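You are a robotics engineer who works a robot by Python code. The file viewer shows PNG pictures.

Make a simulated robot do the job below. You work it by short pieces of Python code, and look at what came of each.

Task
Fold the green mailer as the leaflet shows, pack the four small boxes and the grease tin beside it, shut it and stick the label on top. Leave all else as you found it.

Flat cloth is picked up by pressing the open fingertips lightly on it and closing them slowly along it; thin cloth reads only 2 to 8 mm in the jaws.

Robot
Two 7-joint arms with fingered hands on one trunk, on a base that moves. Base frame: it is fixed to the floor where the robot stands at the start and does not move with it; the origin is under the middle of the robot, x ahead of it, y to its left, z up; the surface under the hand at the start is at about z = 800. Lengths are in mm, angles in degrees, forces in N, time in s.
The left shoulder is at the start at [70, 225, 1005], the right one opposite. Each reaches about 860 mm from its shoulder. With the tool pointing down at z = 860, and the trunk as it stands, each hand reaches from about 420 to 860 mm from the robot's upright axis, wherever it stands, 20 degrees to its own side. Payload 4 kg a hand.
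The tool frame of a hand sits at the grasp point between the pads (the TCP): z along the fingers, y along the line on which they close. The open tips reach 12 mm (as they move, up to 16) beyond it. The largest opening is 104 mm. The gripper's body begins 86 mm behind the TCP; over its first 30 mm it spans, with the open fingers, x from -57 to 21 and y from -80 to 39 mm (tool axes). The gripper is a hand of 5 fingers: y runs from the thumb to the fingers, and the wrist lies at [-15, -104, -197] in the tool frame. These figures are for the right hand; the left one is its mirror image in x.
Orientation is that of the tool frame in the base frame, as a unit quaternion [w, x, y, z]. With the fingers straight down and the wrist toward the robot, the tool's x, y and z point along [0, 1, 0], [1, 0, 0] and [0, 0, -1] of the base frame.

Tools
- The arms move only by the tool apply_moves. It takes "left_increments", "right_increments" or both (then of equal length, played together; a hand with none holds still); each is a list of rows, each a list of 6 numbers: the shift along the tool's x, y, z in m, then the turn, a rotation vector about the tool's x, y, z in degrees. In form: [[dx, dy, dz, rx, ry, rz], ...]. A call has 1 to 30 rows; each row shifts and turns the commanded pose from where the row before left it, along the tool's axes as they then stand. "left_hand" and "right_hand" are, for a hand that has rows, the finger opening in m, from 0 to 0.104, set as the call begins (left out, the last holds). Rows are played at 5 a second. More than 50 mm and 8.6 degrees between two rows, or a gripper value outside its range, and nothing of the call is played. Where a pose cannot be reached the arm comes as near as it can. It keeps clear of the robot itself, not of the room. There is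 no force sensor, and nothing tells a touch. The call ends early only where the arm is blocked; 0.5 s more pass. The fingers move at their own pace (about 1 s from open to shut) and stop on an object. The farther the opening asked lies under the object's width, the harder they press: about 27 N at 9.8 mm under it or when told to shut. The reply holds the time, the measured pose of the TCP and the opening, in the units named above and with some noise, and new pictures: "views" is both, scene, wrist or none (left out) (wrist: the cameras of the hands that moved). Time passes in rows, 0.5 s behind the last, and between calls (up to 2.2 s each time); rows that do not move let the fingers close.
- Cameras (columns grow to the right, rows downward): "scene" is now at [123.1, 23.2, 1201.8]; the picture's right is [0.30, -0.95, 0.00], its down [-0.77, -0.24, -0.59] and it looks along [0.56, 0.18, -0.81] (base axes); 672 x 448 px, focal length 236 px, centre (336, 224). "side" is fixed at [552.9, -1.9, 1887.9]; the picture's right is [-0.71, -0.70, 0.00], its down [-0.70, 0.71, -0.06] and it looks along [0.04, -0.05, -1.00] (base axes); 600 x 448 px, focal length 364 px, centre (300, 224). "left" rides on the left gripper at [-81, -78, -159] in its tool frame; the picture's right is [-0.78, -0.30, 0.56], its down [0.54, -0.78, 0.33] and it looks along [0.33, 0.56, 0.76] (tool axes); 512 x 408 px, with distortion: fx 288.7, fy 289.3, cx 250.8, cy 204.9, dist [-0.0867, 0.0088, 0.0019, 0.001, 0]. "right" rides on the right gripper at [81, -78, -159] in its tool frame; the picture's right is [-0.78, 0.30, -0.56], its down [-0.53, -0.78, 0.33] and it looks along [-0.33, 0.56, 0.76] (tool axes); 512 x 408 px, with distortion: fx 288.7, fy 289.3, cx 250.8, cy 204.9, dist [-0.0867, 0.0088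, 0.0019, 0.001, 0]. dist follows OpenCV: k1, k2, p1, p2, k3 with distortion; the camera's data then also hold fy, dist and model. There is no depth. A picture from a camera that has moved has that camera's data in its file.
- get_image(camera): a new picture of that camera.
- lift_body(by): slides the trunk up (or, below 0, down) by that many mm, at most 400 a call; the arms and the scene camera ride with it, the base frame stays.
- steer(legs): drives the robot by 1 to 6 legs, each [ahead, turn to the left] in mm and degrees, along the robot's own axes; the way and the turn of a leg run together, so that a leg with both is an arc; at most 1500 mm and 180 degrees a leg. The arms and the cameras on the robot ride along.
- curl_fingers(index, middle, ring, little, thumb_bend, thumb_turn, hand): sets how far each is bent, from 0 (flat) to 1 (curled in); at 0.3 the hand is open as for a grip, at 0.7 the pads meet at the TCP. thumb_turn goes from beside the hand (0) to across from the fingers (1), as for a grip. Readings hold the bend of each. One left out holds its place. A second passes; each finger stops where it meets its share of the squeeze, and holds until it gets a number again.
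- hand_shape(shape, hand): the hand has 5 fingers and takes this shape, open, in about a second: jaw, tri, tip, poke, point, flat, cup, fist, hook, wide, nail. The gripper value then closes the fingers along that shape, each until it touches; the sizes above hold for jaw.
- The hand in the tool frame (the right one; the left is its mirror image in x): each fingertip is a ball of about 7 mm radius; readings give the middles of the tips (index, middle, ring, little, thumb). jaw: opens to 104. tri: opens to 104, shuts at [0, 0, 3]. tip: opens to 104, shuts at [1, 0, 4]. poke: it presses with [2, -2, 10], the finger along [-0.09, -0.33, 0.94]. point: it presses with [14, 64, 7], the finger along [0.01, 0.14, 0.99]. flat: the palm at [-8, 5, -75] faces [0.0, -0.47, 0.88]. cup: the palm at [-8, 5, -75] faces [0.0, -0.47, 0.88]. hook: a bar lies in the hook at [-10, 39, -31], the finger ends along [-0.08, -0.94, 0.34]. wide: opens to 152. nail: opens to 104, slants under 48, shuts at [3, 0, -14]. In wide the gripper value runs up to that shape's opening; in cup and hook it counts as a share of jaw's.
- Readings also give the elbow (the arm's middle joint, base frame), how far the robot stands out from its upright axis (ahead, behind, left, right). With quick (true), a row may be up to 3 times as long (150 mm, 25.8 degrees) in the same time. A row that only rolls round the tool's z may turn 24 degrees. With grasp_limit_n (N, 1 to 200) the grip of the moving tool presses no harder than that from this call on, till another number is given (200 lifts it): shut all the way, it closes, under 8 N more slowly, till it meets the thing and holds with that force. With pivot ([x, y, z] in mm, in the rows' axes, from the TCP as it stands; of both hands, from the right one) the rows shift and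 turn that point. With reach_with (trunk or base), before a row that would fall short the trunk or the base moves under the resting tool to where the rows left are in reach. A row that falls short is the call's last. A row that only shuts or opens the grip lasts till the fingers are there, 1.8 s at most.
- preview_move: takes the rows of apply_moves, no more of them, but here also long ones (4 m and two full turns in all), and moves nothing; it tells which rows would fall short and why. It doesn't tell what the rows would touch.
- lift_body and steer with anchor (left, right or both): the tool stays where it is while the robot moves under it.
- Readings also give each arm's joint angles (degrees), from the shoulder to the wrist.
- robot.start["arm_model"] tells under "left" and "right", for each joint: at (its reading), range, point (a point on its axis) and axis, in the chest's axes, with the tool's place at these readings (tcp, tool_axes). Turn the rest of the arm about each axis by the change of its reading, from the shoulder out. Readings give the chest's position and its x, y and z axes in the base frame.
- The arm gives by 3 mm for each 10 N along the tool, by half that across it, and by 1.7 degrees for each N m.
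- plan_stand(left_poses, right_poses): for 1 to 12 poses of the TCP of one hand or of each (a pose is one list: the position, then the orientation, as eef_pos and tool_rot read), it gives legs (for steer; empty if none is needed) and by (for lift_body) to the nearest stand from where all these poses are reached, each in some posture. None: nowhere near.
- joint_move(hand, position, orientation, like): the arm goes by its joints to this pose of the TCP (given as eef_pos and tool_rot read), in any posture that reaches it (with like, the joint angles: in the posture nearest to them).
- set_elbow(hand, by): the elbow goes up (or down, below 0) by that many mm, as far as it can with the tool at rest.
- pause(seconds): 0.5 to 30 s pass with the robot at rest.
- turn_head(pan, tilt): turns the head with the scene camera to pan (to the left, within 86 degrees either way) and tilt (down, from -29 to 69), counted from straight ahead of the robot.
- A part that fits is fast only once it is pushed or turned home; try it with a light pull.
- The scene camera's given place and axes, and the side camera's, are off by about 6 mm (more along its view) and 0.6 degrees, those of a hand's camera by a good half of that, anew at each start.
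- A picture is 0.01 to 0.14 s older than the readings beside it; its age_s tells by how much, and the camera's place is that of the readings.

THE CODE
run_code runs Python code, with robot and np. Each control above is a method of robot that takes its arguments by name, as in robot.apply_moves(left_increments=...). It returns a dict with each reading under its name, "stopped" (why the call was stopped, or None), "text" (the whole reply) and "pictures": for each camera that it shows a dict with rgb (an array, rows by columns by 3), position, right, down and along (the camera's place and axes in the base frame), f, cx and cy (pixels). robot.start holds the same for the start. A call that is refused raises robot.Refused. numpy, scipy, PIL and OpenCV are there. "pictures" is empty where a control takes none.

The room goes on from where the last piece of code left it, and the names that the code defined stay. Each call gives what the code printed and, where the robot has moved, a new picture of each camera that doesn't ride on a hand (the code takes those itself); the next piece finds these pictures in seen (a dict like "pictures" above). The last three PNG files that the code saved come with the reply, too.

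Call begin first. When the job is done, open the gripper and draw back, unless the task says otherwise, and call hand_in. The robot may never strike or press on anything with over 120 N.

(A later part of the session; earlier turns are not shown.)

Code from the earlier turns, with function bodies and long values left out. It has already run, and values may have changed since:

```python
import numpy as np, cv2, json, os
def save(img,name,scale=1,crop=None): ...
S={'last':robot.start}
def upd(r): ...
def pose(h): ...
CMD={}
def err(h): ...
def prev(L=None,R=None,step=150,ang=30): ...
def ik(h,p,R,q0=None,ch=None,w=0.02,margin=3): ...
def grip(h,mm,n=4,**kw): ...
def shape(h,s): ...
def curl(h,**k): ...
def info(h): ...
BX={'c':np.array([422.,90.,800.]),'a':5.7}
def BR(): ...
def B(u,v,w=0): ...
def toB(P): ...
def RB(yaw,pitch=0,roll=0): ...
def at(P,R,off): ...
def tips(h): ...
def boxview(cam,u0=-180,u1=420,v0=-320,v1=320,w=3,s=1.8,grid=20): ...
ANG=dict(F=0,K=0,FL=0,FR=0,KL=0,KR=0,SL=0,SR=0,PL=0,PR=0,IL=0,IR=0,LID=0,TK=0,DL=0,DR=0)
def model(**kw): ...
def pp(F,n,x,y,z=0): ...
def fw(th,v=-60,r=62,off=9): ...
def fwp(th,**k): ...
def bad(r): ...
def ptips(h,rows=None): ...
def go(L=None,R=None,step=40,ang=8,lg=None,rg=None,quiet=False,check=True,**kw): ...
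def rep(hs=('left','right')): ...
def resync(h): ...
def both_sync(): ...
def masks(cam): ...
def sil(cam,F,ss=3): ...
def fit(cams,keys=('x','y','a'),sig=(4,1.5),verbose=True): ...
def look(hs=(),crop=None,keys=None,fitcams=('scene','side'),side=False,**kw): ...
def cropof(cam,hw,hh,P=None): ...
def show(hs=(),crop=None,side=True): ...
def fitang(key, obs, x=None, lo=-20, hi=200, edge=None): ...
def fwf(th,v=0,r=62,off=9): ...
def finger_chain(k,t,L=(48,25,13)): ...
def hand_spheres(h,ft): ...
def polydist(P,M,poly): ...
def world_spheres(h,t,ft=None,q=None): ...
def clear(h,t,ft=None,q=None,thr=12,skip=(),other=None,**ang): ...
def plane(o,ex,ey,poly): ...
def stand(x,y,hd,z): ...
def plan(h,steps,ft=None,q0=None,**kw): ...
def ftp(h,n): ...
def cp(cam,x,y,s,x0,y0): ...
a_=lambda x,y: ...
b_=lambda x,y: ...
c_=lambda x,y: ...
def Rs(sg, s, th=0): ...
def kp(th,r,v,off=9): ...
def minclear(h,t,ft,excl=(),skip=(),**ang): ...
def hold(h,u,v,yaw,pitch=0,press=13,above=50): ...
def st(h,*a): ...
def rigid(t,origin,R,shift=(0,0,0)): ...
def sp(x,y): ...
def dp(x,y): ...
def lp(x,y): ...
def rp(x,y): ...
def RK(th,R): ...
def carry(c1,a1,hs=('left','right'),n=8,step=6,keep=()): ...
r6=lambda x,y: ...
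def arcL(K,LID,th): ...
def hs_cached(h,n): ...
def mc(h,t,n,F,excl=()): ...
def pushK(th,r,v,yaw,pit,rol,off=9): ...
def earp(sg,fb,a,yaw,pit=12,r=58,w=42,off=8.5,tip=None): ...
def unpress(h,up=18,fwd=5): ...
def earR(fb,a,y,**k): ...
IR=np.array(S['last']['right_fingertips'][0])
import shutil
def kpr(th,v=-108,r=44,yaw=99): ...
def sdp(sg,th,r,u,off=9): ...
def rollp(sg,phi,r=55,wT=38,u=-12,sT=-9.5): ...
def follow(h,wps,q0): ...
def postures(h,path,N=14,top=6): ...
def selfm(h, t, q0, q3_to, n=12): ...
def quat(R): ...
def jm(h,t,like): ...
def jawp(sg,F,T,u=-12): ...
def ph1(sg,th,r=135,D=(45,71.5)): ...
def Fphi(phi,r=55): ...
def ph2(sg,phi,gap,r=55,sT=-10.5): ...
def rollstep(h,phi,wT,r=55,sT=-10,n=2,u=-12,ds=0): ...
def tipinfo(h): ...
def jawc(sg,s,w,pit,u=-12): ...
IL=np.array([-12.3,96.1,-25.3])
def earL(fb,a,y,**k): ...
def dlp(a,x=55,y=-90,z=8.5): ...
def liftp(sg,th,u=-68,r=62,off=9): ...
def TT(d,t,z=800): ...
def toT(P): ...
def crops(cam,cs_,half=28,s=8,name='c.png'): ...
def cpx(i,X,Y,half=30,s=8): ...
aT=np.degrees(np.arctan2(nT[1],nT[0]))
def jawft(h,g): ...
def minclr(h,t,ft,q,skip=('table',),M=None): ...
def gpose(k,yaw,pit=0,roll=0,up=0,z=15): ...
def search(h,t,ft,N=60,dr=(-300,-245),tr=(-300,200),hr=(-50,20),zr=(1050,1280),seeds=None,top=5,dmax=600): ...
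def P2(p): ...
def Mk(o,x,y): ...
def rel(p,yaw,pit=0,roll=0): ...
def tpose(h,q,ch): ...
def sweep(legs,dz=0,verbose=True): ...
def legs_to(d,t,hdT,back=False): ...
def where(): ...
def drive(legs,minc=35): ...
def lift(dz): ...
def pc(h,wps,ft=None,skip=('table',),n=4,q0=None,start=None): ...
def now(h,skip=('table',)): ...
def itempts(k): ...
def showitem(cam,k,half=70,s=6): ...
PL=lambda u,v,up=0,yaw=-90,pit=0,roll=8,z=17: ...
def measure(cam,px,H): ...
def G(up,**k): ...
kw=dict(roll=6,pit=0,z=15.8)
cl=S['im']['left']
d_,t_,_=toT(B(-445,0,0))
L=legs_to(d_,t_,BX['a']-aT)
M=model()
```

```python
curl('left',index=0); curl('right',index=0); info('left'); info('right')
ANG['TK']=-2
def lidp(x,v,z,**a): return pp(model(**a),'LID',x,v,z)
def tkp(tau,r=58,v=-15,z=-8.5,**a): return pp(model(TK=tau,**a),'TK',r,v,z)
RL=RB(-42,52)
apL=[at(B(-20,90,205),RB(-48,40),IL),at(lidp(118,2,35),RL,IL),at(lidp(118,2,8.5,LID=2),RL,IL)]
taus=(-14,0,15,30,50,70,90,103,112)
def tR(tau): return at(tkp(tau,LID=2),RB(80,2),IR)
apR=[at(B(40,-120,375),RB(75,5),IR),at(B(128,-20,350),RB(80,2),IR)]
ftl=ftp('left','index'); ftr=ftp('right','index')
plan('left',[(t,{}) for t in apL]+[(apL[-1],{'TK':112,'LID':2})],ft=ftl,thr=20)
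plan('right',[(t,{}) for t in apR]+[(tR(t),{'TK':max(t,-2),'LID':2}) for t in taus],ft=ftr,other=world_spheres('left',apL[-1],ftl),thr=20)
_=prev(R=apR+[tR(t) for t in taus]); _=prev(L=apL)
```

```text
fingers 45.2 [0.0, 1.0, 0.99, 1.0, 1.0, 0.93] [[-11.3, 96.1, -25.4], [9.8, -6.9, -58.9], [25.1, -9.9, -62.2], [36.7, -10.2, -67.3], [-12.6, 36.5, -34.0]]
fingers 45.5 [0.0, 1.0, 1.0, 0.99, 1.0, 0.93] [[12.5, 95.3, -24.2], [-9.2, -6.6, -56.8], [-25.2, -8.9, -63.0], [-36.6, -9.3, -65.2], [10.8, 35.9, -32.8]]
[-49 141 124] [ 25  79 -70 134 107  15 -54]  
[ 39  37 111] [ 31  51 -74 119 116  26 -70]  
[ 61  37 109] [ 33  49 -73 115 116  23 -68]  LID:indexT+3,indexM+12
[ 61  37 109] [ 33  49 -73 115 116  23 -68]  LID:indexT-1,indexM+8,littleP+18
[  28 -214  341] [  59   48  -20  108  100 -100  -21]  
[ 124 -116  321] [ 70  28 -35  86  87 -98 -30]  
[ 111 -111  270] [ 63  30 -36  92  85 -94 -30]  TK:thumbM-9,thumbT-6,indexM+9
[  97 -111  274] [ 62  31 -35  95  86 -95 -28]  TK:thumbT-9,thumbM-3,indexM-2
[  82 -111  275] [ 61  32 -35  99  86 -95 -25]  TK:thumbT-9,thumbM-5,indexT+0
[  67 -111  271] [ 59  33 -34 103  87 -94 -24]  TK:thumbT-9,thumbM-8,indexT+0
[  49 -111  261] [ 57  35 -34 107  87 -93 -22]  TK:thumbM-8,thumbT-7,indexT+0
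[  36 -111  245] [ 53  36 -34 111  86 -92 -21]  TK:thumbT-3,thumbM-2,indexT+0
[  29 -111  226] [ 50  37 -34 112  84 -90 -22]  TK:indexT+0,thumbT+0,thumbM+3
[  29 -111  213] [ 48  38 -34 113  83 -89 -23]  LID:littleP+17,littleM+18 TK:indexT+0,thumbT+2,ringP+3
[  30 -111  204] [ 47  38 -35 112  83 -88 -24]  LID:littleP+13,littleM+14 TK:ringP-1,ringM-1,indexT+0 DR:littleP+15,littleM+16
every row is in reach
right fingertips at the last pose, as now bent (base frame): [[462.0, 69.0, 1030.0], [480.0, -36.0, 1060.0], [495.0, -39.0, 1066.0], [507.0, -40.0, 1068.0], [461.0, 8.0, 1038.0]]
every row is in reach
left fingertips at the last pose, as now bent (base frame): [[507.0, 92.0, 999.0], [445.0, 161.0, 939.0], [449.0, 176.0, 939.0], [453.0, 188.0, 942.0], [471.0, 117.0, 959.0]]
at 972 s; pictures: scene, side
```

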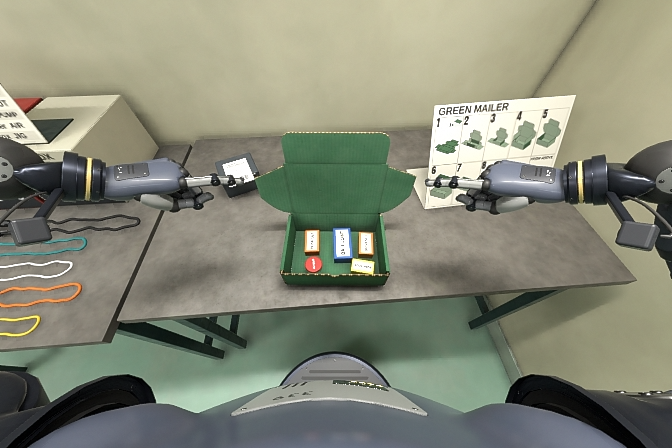

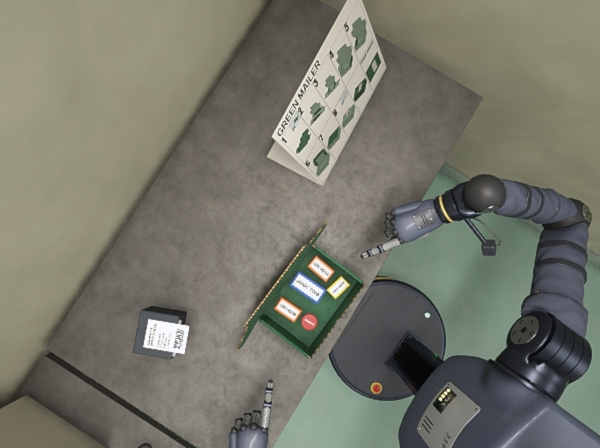

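```python
def tR(tau,v=-25):
    yaw=np.interp(tau,[0,50,112],[98,96,78]); pit=np.interp(tau,[0,50,112],[2,-4,-8]); rl=np.interp(tau,[0,60,112],[0,0,-16])
    return at(tkp(tau,v=v,LID=2),RB(yaw,pit,rl),IR)
apR=[at(B(40,-120,375),RB(80,5),IR),at(B(130,-30,355),RB(98,2),IR)]
plan('right',[(t,{}) for t in apR]+[(tR(t),{'TK':max(t,-2),'LID':2}) for t in taus],ft=ftr,other=world_spheres('left',apL[-1],ftl),thr=14,q0=np.array([70,65,-55,105,115,-80,-30.]))
print(S['last']['right_joint angles'],S['last']['left_joint angles'])
```

```text
[  36 -214  341] [ 78  60 -52 104 115 -84 -33]  
[ 155 -123  326] [ 87  29 -60  65 110 -95 -57]  
[ 140 -118  270] [ 80  32 -61  73 108 -89 -56]  TK:indexT+12,indexM+13
[ 127 -118  274] [ 80  34 -61  77 108 -88 -53]  TK:indexT+0,indexM+1,indexP+8
[ 110 -119  278] [ 80  36 -61  82 108 -88 -50]  TK:indexT+0,indexM+4,thumbM+9
[  95 -120  278] [ 80  38 -61  87 107 -88 -46]  TK:indexT+0,indexM+6,thumbT+10
[  76 -121  271] [ 80  40 -62  93 105 -87 -42]  TK:indexT+0,indexM+8,thumbT+11
[  54 -123  258] [ 78  44 -63 104 100 -82 -33]  TK:indexT+0,thumbT+8,indexM+9
[  39 -124  243] [ 76  49 -64 115  90 -76 -23]  TK:indexT+0,thumbT+10,indexM+10
[  32 -125  232] [ 74  50 -65 120  83 -75 -16]  TK:indexT+0,indexM+10,thumbT+13
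[  29 -125  225] [ 74  50 -66 124  77 -74 -11]  TK:indexT-1,indexM+10
[2.1, 62.3, 16.5, 130.1, 99.7, -73.2, -23.3] [53.0, 93.6, -52.1, 129.3, 120.0, -43.1, -36.3]
at 972 s; pictures: none, as the robot has not moved
```

```python
go(L=apL[:2],step=30); go(L=apL[2],step=8)
go(R=apR[:1],step=35)
r=upd(robot.set_elbow(hand='right',by=70)); rep(('right',))
_=prev(R=apR[1:]+[tR(t) for t in taus])
go(R=apR[1:]+[tR(-14)],step=25)
look(hs=('right','left'))
```

```text
left B [ 39.   37.7 109.5] err [-0.2  0.3 -1.3] 0.4 gap 45.2 q [  2  36 -36 119  12  -9  18]
left B [ 61.1  37.5 109. ] err [-0.4  0.1 -0.2] 0.4 gap 45.2 q [  7  36 -38 115  14  -8  19]
right B [  37.1 -214.5  340.5] err [ 1.3 -0.3 -0.8] 0.3 gap 45.5 q [ 63  49 -27 103 104 -98 -28]
right B [  36.7 -214.7  340.3] err [ 0.9 -0.4 -1. ] 0.2 gap 45.5 q [ 79  61 -54 104 116 -83 -34]
every row is in reach
right fingertips at the last pose, as now bent (base frame): [[464.0, 58.0, 1031.0], [465.0, -39.0, 1082.0], [477.0, -42.0, 1092.0], [488.0, -43.0, 1098.0], [455.0, 1.0, 1049.0]]
right B [ 137.8 -117.2  268.7] err [-2.5  0.3 -1.7] 0.2 gap 45.5 q [ 82  33 -64  74 110 -88 -56]
at 982 s; pictures: scene, side, a.png, b.png
```

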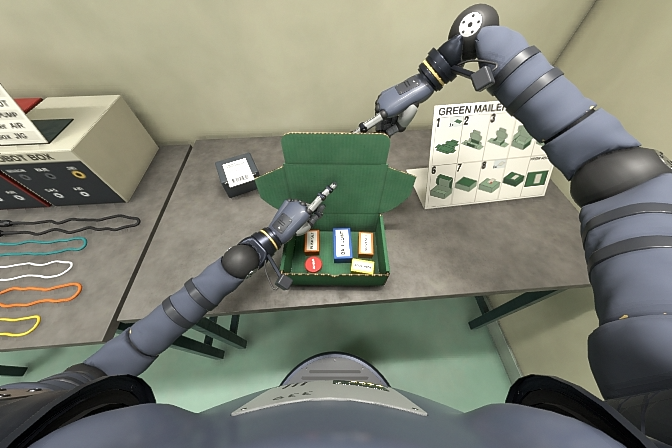

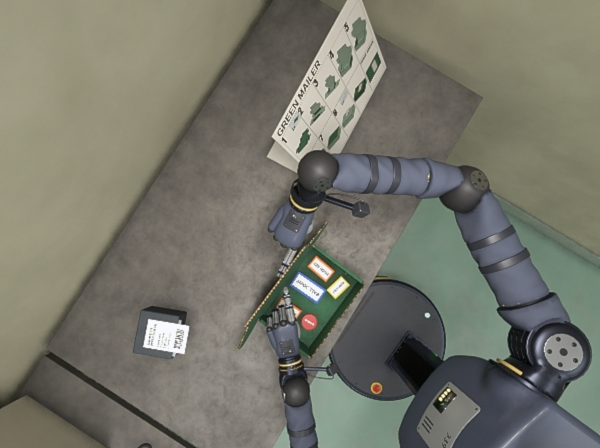

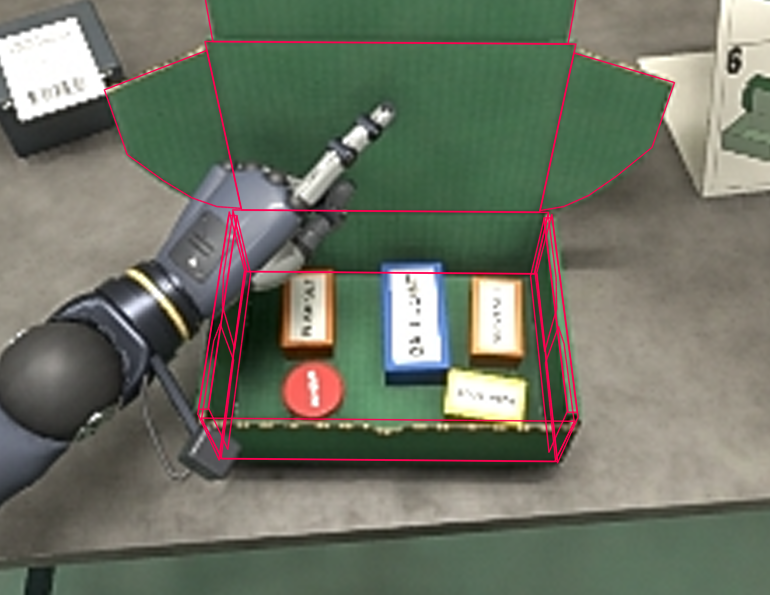

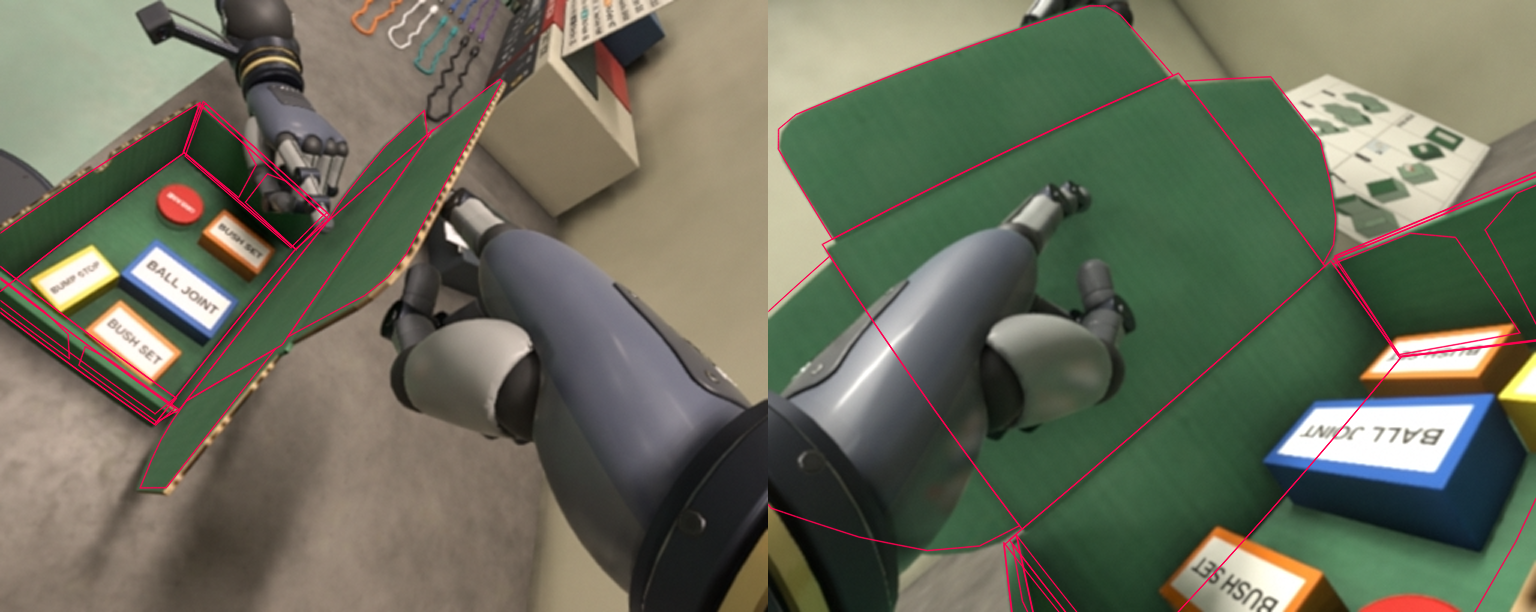

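```python
go(R=[tR(t) for t in (0,15,30,50)],step=6,ang=3); st('right'); st('left')
look(hs=('right','left'),keys=('x','y','a','LID','TK'),TK=48,LID=3)
```

```text
right B [  74.  -120.1  271. ] err [-1.9  0.7 -0.2] 1.0 gap 43.8 q [ 81  40 -64  93 107 -86 -42]
[-1.9  0.7 -0.2] 1.0 [[58.0, -28.0, 287.1], [59.8, -83.6, 301.8]] [10.8, 35.9, -32.8]
[-1.6 -0.5 -1.9] 0.7 [[79.5, -0.4, 200.6], [48.0, 30.3, 156.9]] [-12.6, 36.5, -34.0]
fit {'x': 453.3, 'y': 85.1, 'a': 2.0, 'LID': 18.3, 'TK': 11.5}
at 985 s; pictures: scene, side, a.png, b.png
```

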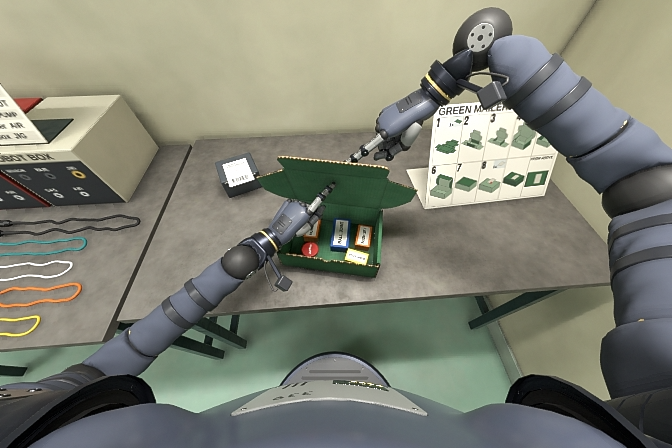

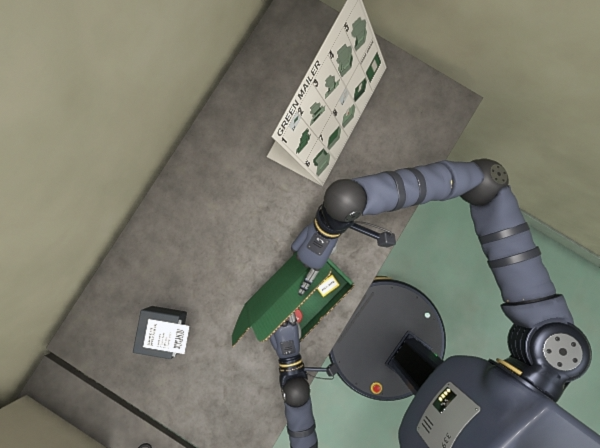

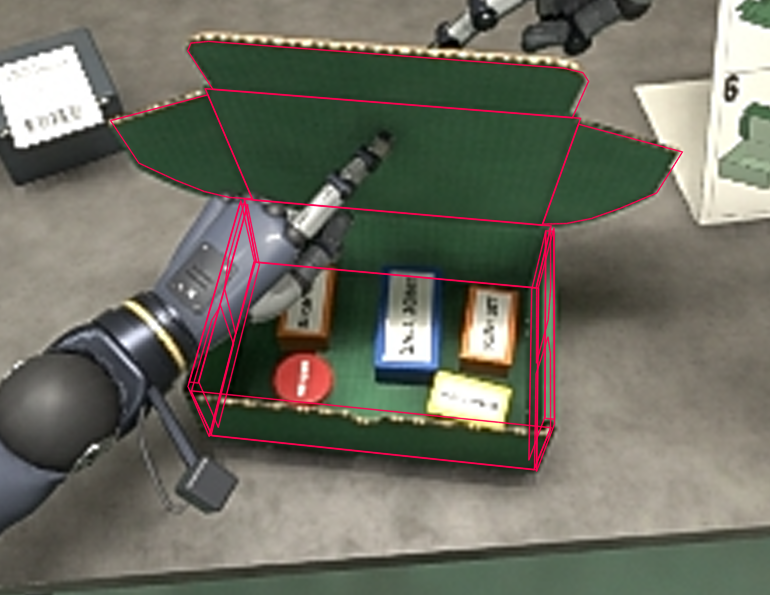

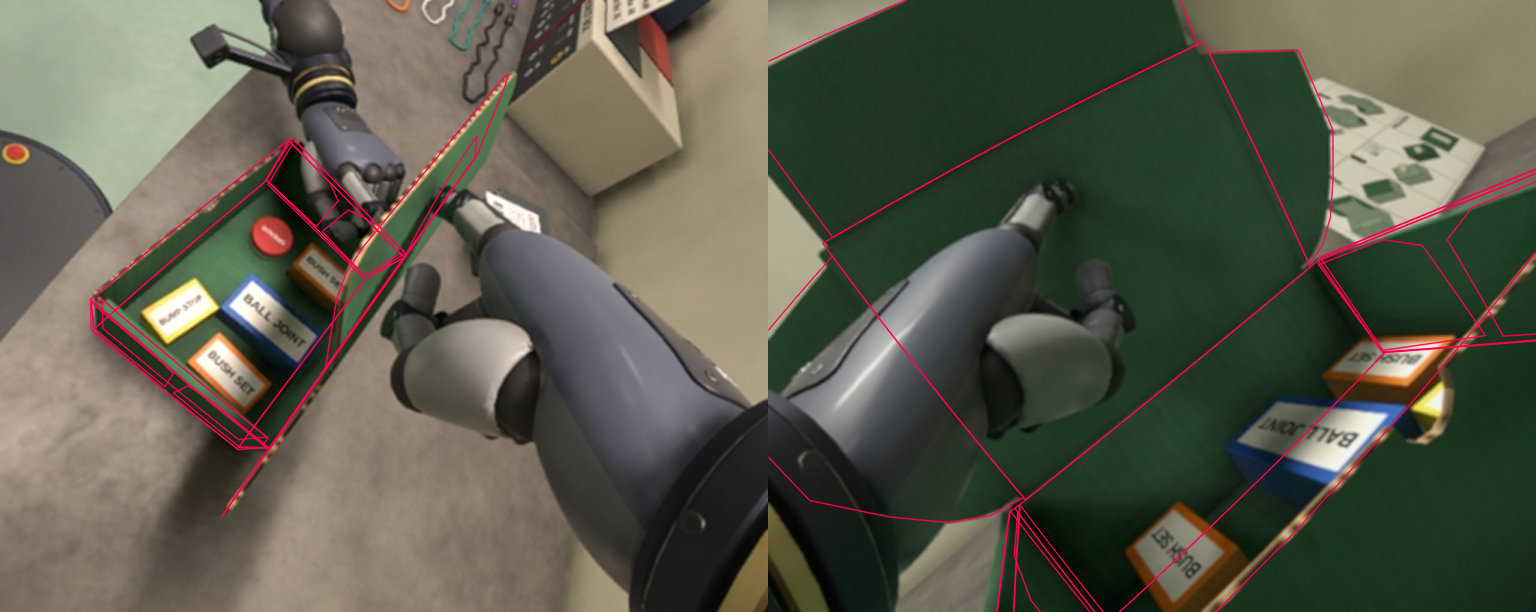

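```python
def loc(k,P,**a):
    F=model(**a)[k][0]; return (np.array(P)-F[:3,3])@F[:3,:3]
print('L tip on lid',loc('LID',tips('left')[0]).round(1),'R tip on tuck',loc('TK',tips('right')[0]).round(1),BX,ANG['K'],ANG['LID'],ANG['TK'])
info('left'); info('right')
for pit in (60,68):
  for yaw in (-40,-55):
    t=at(lidp(149,0,8.5),RB(yaw,pit),IL)
    q,e1,e2=ik('left',*t); print(yaw,pit,q.round().astype(int),round(e1),[clear('left',t,ft=ftl,q=q,thr=10,TK=tau) for tau in (30,80,105)])
```

```text
L tip on lid [123.8   2.3   4.8] R tip on tuck [ 48.1 -27.3  -9.9] {'c': array([453.32,  85.13, 800.  ]), 'a': 1.9632677763959612} 86.98310089944923 18.267308576114974 11.530410320997266
fingers 46.8 [0.0, 1.0, 0.99, 1.0, 1.0, 0.93] [[-13.6, 98.0, -26.4], [9.8, -6.9, -58.9], [25.1, -9.9, -62.2], [36.7, -10.2, -67.3], [-12.6, 36.5, -34.0]]
fingers 43.8 [0.03, 1.0, 1.0, 0.99, 1.0, 0.93] [[7.1, 92.2, -21.2], [-9.2, -6.6, -56.8], [-25.2, -8.9, -63.0], [-36.6, -9.3, -65.2], [10.8, 35.9, -32.8]]
-40 60 [  9  36 -40 112  14   4  18] 0 ['LID:indexT-1,indexM+8 TK:indexT+7', 'LID:indexT-1,indexM+8 TK:indexT+6,indexM+7', 'LID:indexT-1,indexM+8 TK:indexP-4,indexM-4,palm-3']
-55 60 [ 30  45 -60 102  10  20  38] 0 ['LID:indexT-1,indexM+6,palm+7 TK:indexT+7', 'LID:indexT-1,indexM+6,palm+7 TK:indexT+6,indexM+7', 'LID:indexT-1,indexM+6,palm+7 TK:indexP+0,indexM+0,indexT+1']
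-40 68 [  8  31 -40 105  12  16  17] 0 ['F:cuff+2 FL:cuff+4 SL:cuff-1 PL:cuff-1 IL:cuff+2 LID:indexT-1,indexM+8 TK:indexT+7', 'F:cuff+2 FL:cuff+4 SL:cuff-1 PL:cuff-1 IL:cuff+2 LID:indexT-1,indexM+8 TK:indexT+6,indexM+8', 'F:cuff+2 FL:cuff+4 SL:cuff-1 PL:cuff-1 IL:cuff+2 LID:indexT-1,indexM+8 TK:indexM+1,indexP+1,indexT+1']
-55 68 [ 25  39 -55  96   8  29  35] 0 ['SL:cuff+8 PL:cuff+8 LID:indexT-1,indexM+6,palm+6 TK:indexT+7', 'SL:cuff+8 PL:cuff+8 LID:indexT-1,indexM+6,palm+6 TK:indexT+6,indexM+9', 'SL:cuff+8 PL:cuff+8 LID:indexT-1,indexM+6,palm+6 TK:indexM+2,indexT+2,indexP+4']
at 985 s; pictures: none, as the robot has not moved
```

```python
def tR(tau,v=-4,r=61,lid=None,z=-8.5):
    lid=ANG['LID'] if lid is None else lid; ta=tau+lid-2
    yaw=np.interp(ta,[0,50,112,130],[98,96,78,76]); pit=np.interp(ta,[0,50,112,130],[2,-4,-8,-12]); rl=np.interp(ta,[0,60,112,130],[0,0,-16,-24])
    return at(tkp(tau,r=r,v=v,z=z,LID=lid),RB(yaw,pit,rl),IR)
go(R=[tR(-5,v=-25,r=50),tR(-32,v=-10,r=58)],step=8,quiet=True)
RL=RB(-45,60)
tL=at(lidp(149,2,8.0,LID=18),RL,IL)
go(L=[at(lidp(135,2,14,LID=18),RB(-42,56),IL),tL],step=8)
look(keys=('x','y','a','LID','TK'),LID=12,TK=0)
go(R=[tR(t,lid=18) for t in (-20,-5,10,25,40)],step=6,ang=3); st('right'); st('left')
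look(hs=('right','left'),keys=('x','y','a','LID','TK'),TK=35,LID=19)
```

```text
left B [ 31.1  28.7 127.3] err [-1.7 -0.5 -1.1] 0.3 gap 44.8 q [ 16  41 -48 109  18   9  22]
fit {'x': 466.8, 'y': 85.1, 'a': -3.2, 'LID': 15.3, 'TK': -1.6}
right B [  22.3 -101.5  264.4] err [ 1.2 -0.9  0.6] 0.9 gap 47.5 q [ 79  44 -65 106  99 -78 -21]
[ 1.2 -0.9  0.6] 0.9 [[8.2, -2.2, 284.4], [9.3, -64.0, 294.6]] [10.8, 35.9, -32.8]
[-2.8  0.4 -1.5] 0.5 [[28.3, 8.9, 222.5], [-3.3, 29.3, 175.4]] [-12.6, 36.5, -34.0]
fit {'x': 468.5, 'y': 89.0, 'a': -3.6, 'LID': 24.9, 'TK': 12.4}
at 994 s; pictures: scene, side, a.png, b.png
```

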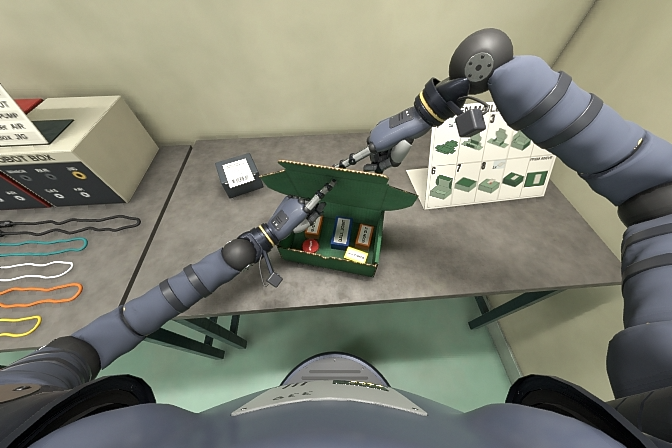

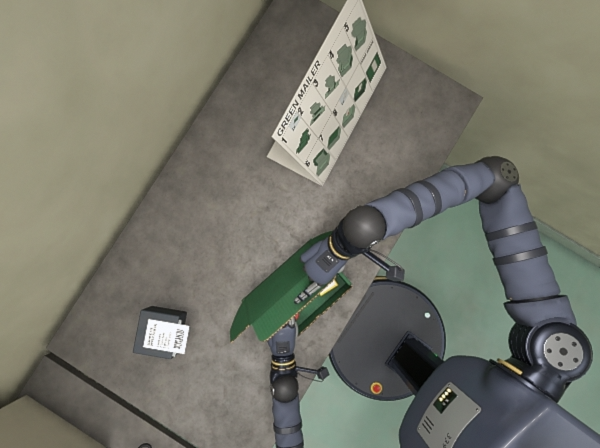

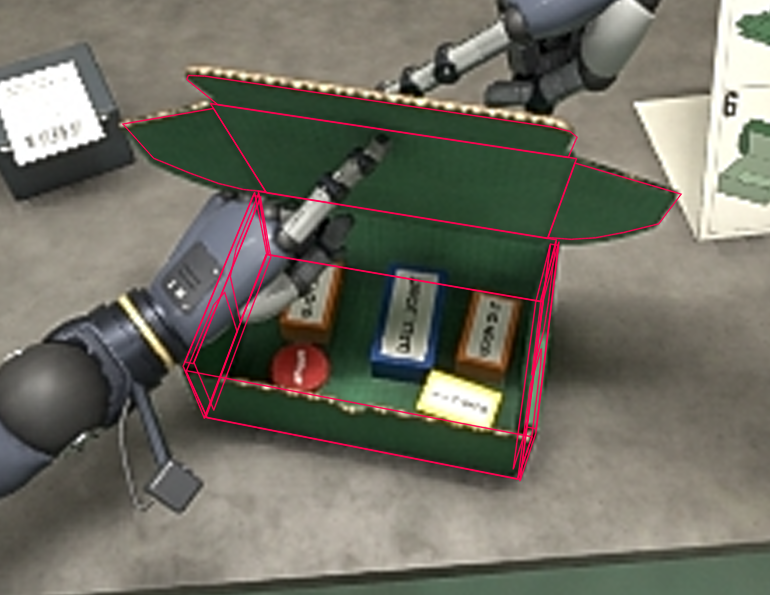

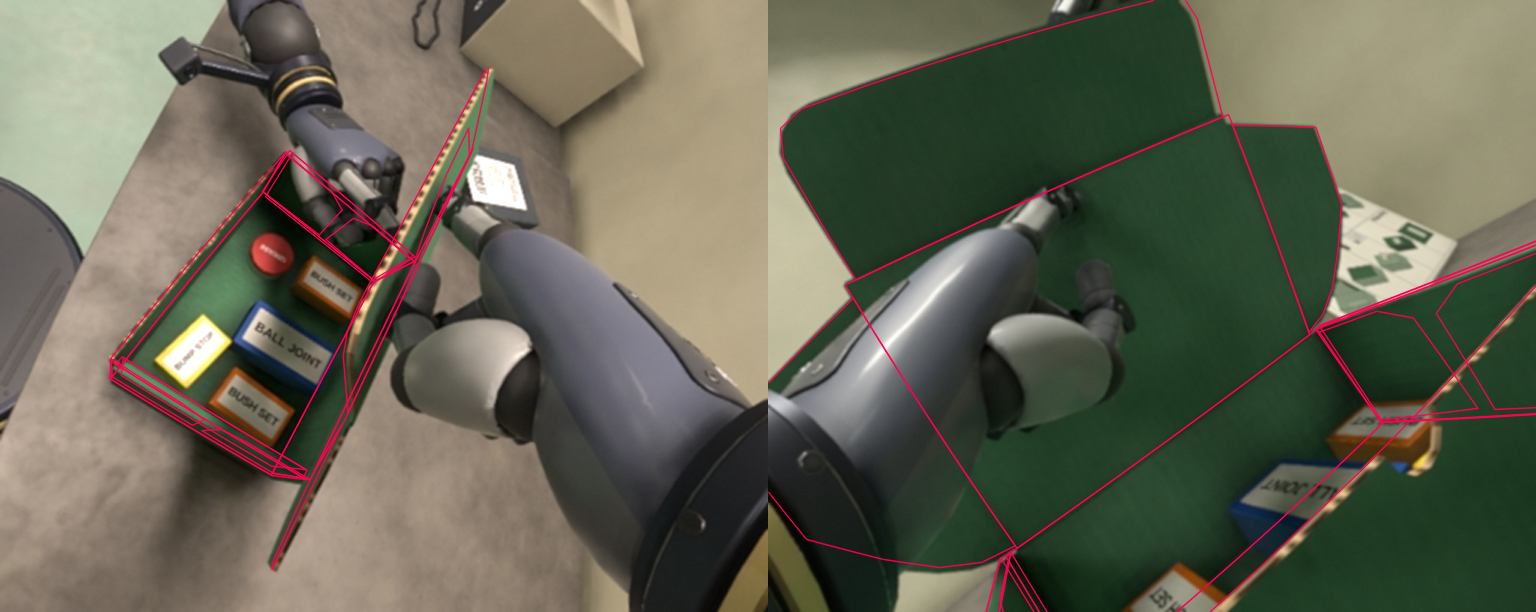

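```python
print('L',loc('LID',tips('left')[0]).round(1),'R',loc('TK',tips('right')[0]).round(1))
print(clear('left',pose('left'),q=np.array(S['last']['left_joint angles']),thr=15)); print(clear('right',pose('right'),q=np.array(S['last']['right_joint angles']),thr=15))
vL=loc('LID',tips('left')[0])[1]
for i,tau in enumerate((32,50)):
    t0_=ANG['TK']; go(R=[tR(t,v=vL-3,r=58) for t in np.linspace(t0_,tau,4)[1:]],step=5,ang=3,quiet=True)
    look(hs=('right','left'),keys=('x','y','a','LID','TK'),TK=tau-5); 
    print('L',loc('LID',tips('left')[0]).round(1),'R',loc('TK',tips('right')[0]).round(1),(err('left')[0]@BR()).round(1),(err('right')[0]@BR()).round(1))
    if i==0: shutil.copy('a.png','c.png')
```

```text
L [153.1   5.1   5.2] R [ 53.9  -6.2 -11.2]
LID:indexT-3,indexM+6 TK:indexT+3,indexM+7
TK:indexT+3,indexM+9,thumbM+9
fit {'x': 478.5, 'y': 86.2, 'a': -5.1, 'LID': 31.2, 'TK': 16.1}
L [163.1   1.4   3.2] R [58.3  1.7 -7.6] [-2.7  0.8 -1. ] [ 1.9 -0.7 -0.8]
fit {'x': 494.6, 'y': 86.7, 'a': -5.4, 'LID': 34.5, 'TK': 41.6}
L [161.2   2.8   4.5] R [63.9  3.7 -8.6] [-1.6  0.6 -4.6] [0.4 2.3 0.4]
at 999 s; pictures: scene, side, c.png, a.png, b.png
```

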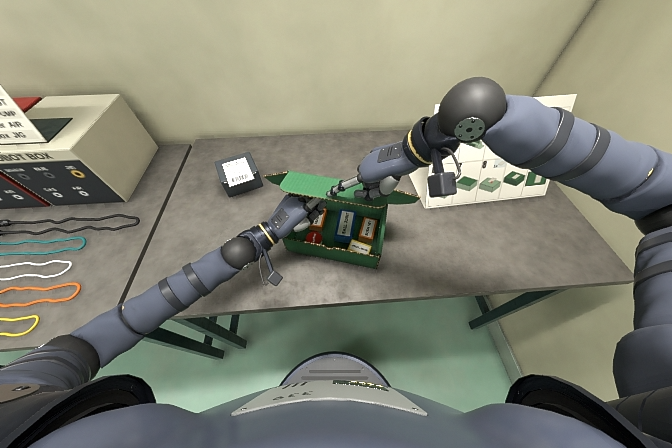

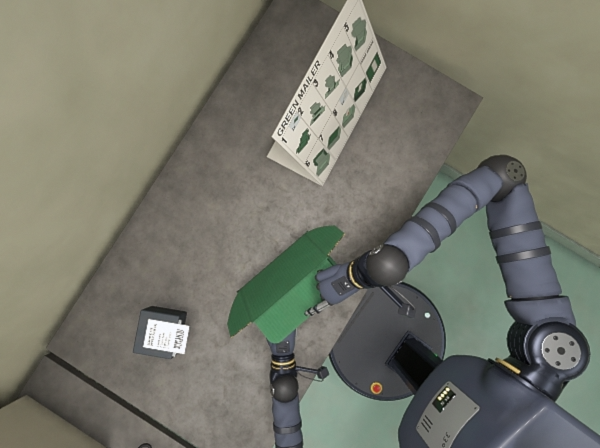

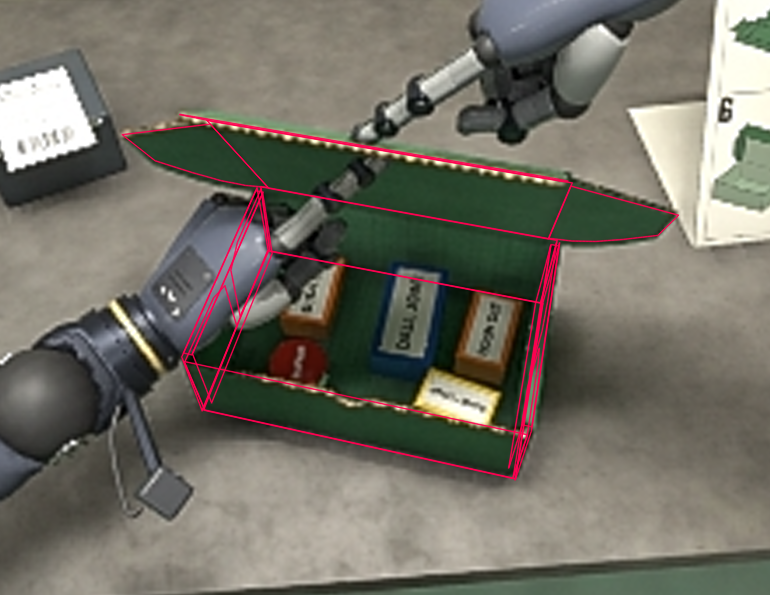

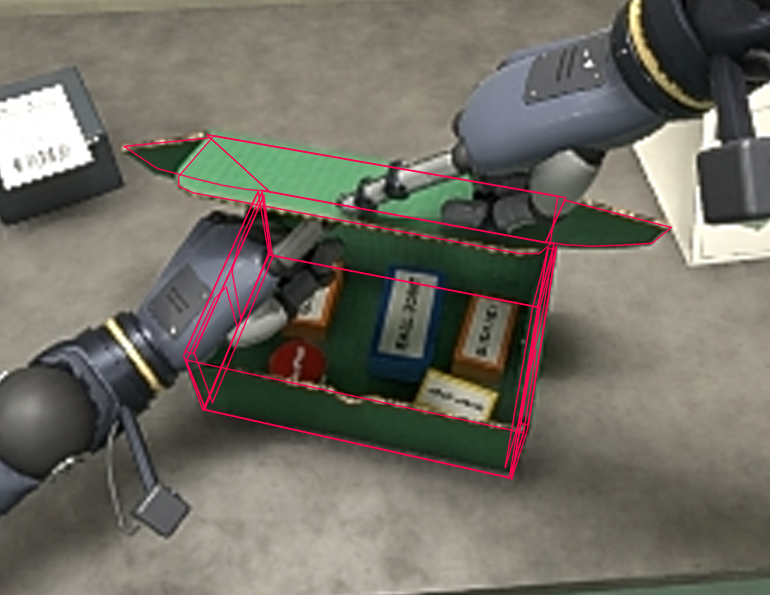

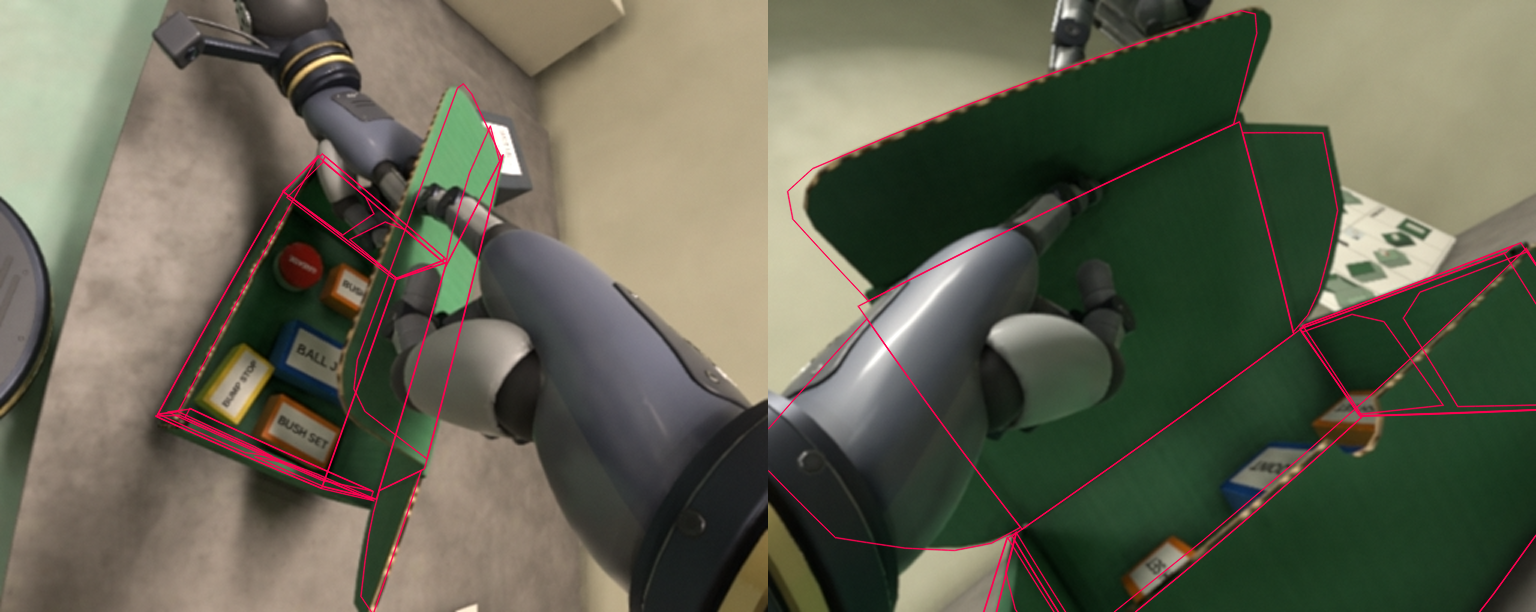

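```python
go(R=[tR(t,v=2,r=60,lid=35) for t in (50,58,66)],step=5,ang=3,quiet=True)
look(hs=('right','left'),keys=('x','y','a','LID','TK'),TK=62)
print('L',loc('LID',tips('left')[0]).round(1),'R',loc('TK',tips('right')[0]).round(1),(err('left')[0]@BR()).round(1),(err('right')[0]@BR()).round(1))
print(clear('left',pose('left'),q=np.array(S['last']['left_joint angles']),thr=15))
```

```text
fit {'x': 494.0, 'y': 85.2, 'a': -7.1, 'LID': 30.6, 'TK': 71.5}
L [160.6   5.1  10.1] R [ 64.2   0.9 -10.4] [-0.9 -1.2 -0.2] [-1.4 -0.4  1.8]
LID:indexT+2,indexM+11 TK:indexM-6,indexT-5,indexP-5
at 1002 s; pictures: scene, side, a.png, b.png
```

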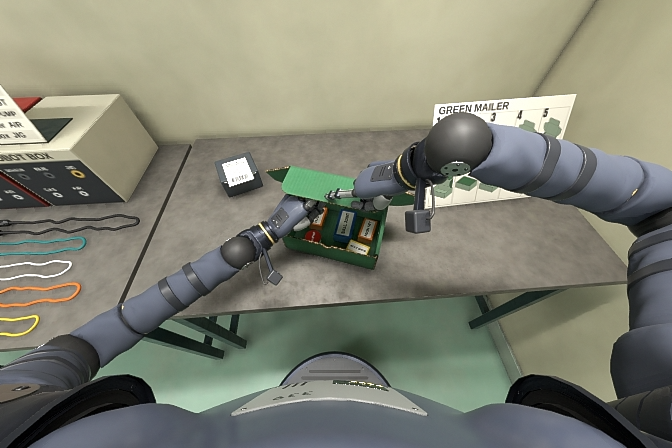

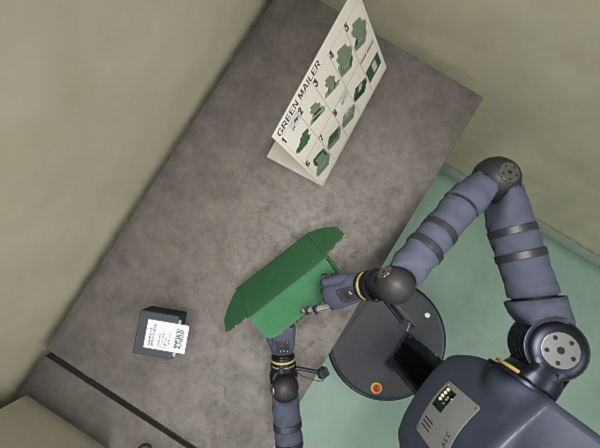

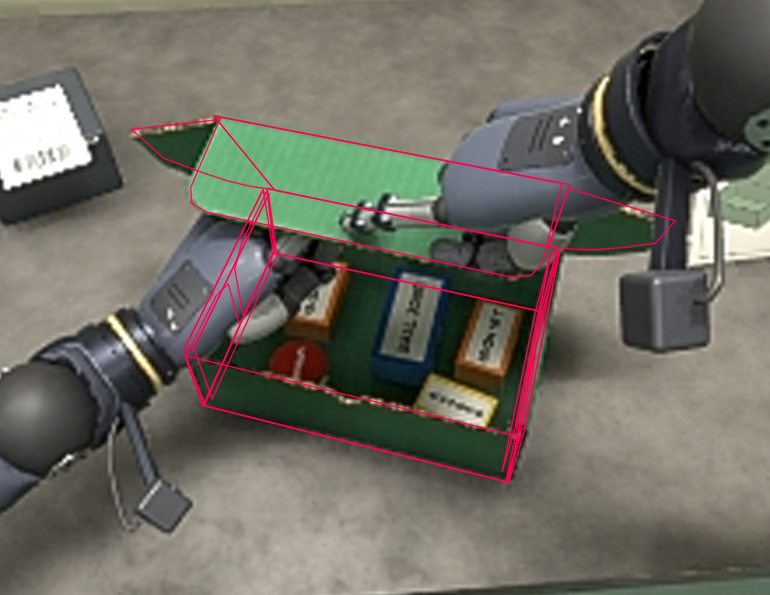

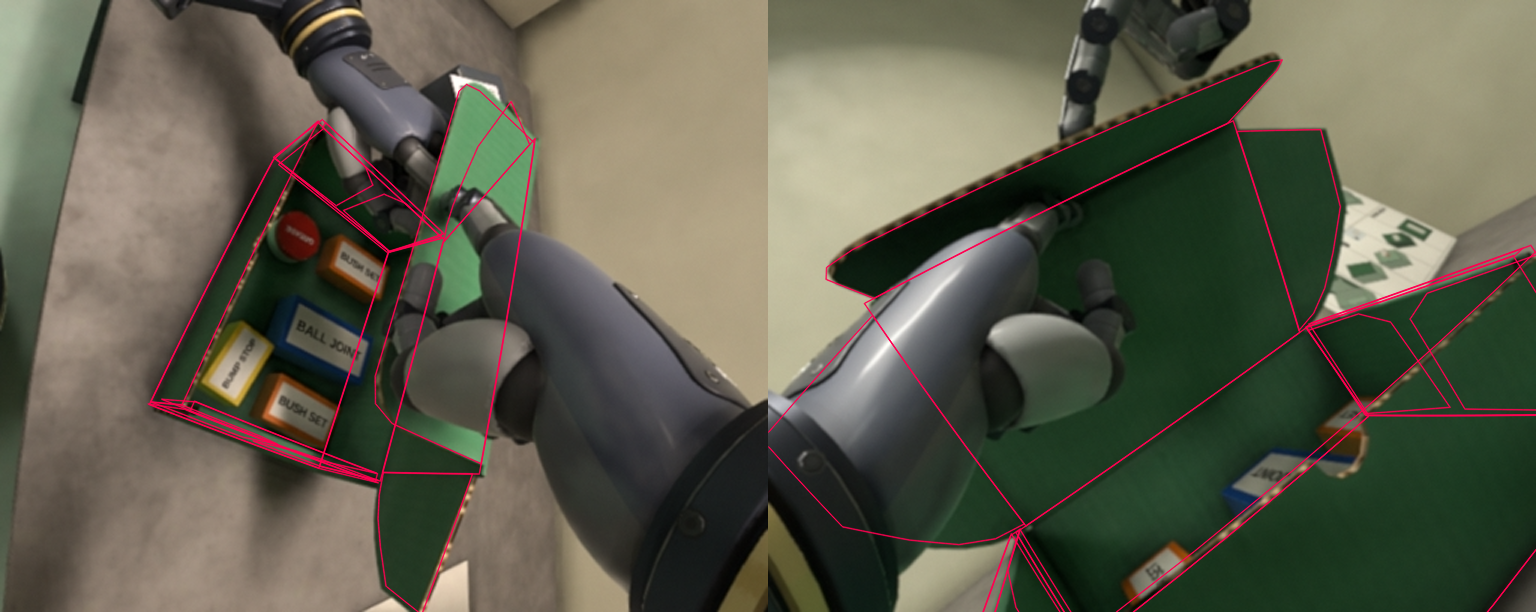

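```python
p,R=CMD['left']; fd=R@np.array([0,0.63,0.78])
t1=(p+np.array([0,0,-14.])-fd*6,R); print(clear('left',t1,thr=15))
go(L=t1,step=4)
look(hs=('left',),keys=('x','y','a','LID','TK'))
print('L',loc('LID',tips('left')[0]).round(1),'R',loc('TK',tips('right')[0]).round(1),(err('left')[0]@BR()).round(1),(err('right')[0]@BR()).round(1))
```

```text
LID:indexT+12 TK:indexM+8,indexT+9,indexP+9
left B [-19.1  33.5 112.9] err [-1.7  1.1 -0.5] 0.3 gap 45.4 q [ 15  42 -48 108  18  11  21]
fit {'x': 490.6, 'y': 78.0, 'a': -9.2, 'LID': 35.8, 'TK': 62.1}
L [154.4  15.2   8. ] R [58.  10.7 -8. ] [-1.7  1.1 -0.5] [-1.5  1.2  0.3]
at 1003 s; pictures: scene, side, a.png, b.png
```

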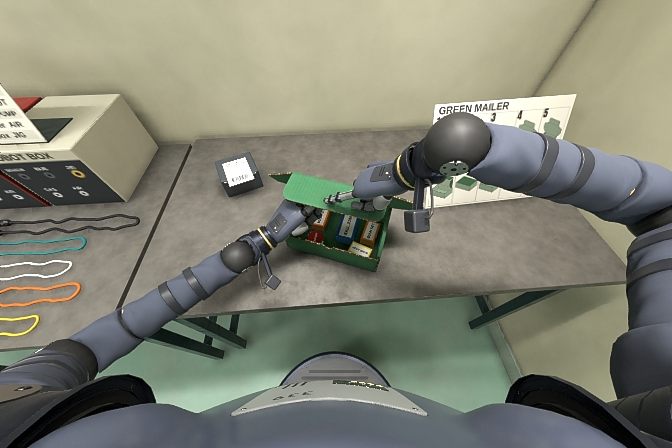

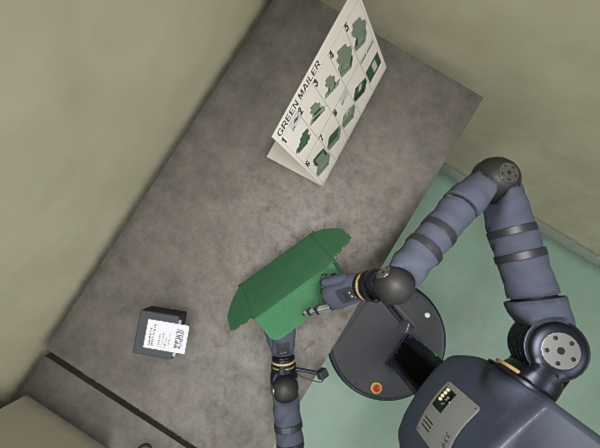

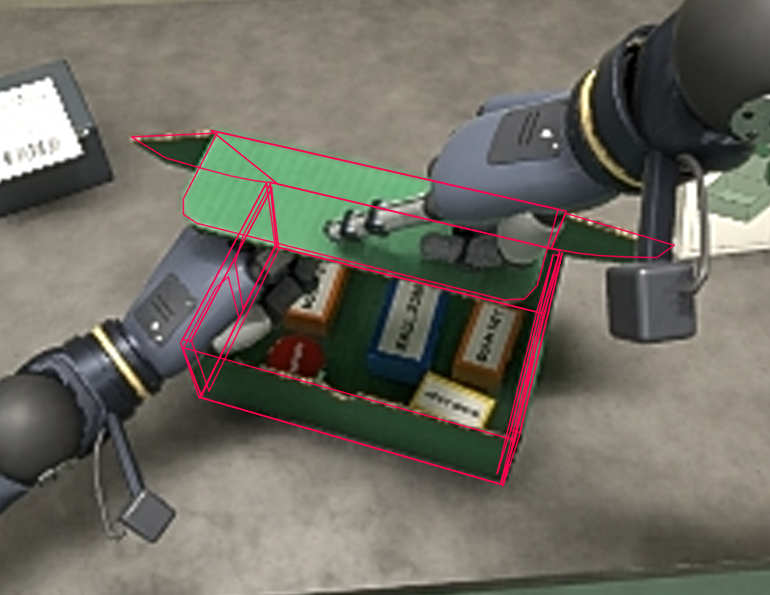

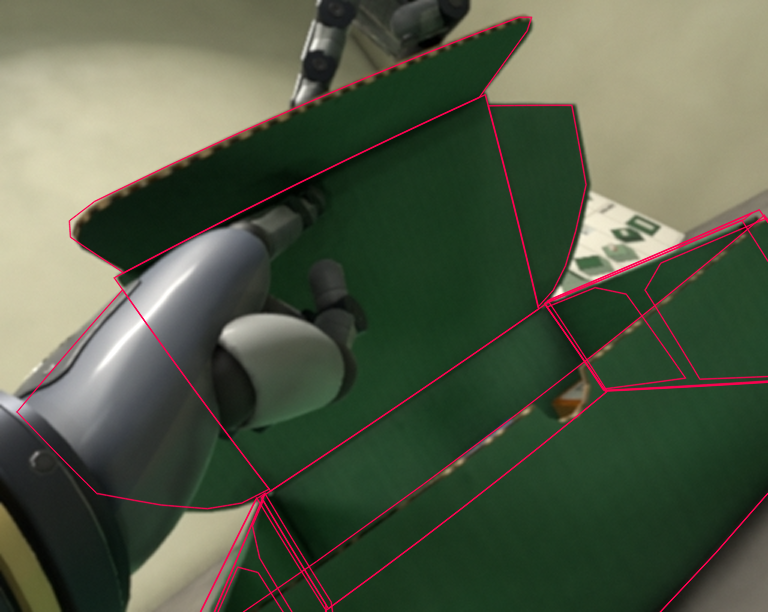

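```python
go(R=[tR(t,v=10,r=58,lid=l) for t,l in ((52,34),(42,28),(34,20))]+[at(tkp(30,r=58,v=0,z=-45,LID=15),RB(92,0),IR)],step=6,ang=3,quiet=True)
p,R=CMD['left']; fd=R@np.array([0,0.63,0.78])
go(L=[(p-fd*60,R),(p-fd*130+np.array([0,0,25.]),R)],step=15,quiet=True)
go(R=at(B(20,-230,340),RB(85,5),IR),step=30,quiet=True)
look(hs=('left',),keys=('x','y','a','K','LID','TK'),LID=16,TK=42)
print(toT(BX['c']))
```

```text
fit {'x': 495.5, 'y': 77.2, 'a': -9.3, 'K': 93.3, 'LID': 14.0, 'TK': 44.1}
[204.69 -39.36 800.  ]
at 1014 s; pictures: scene, side, a.png, b.png
```

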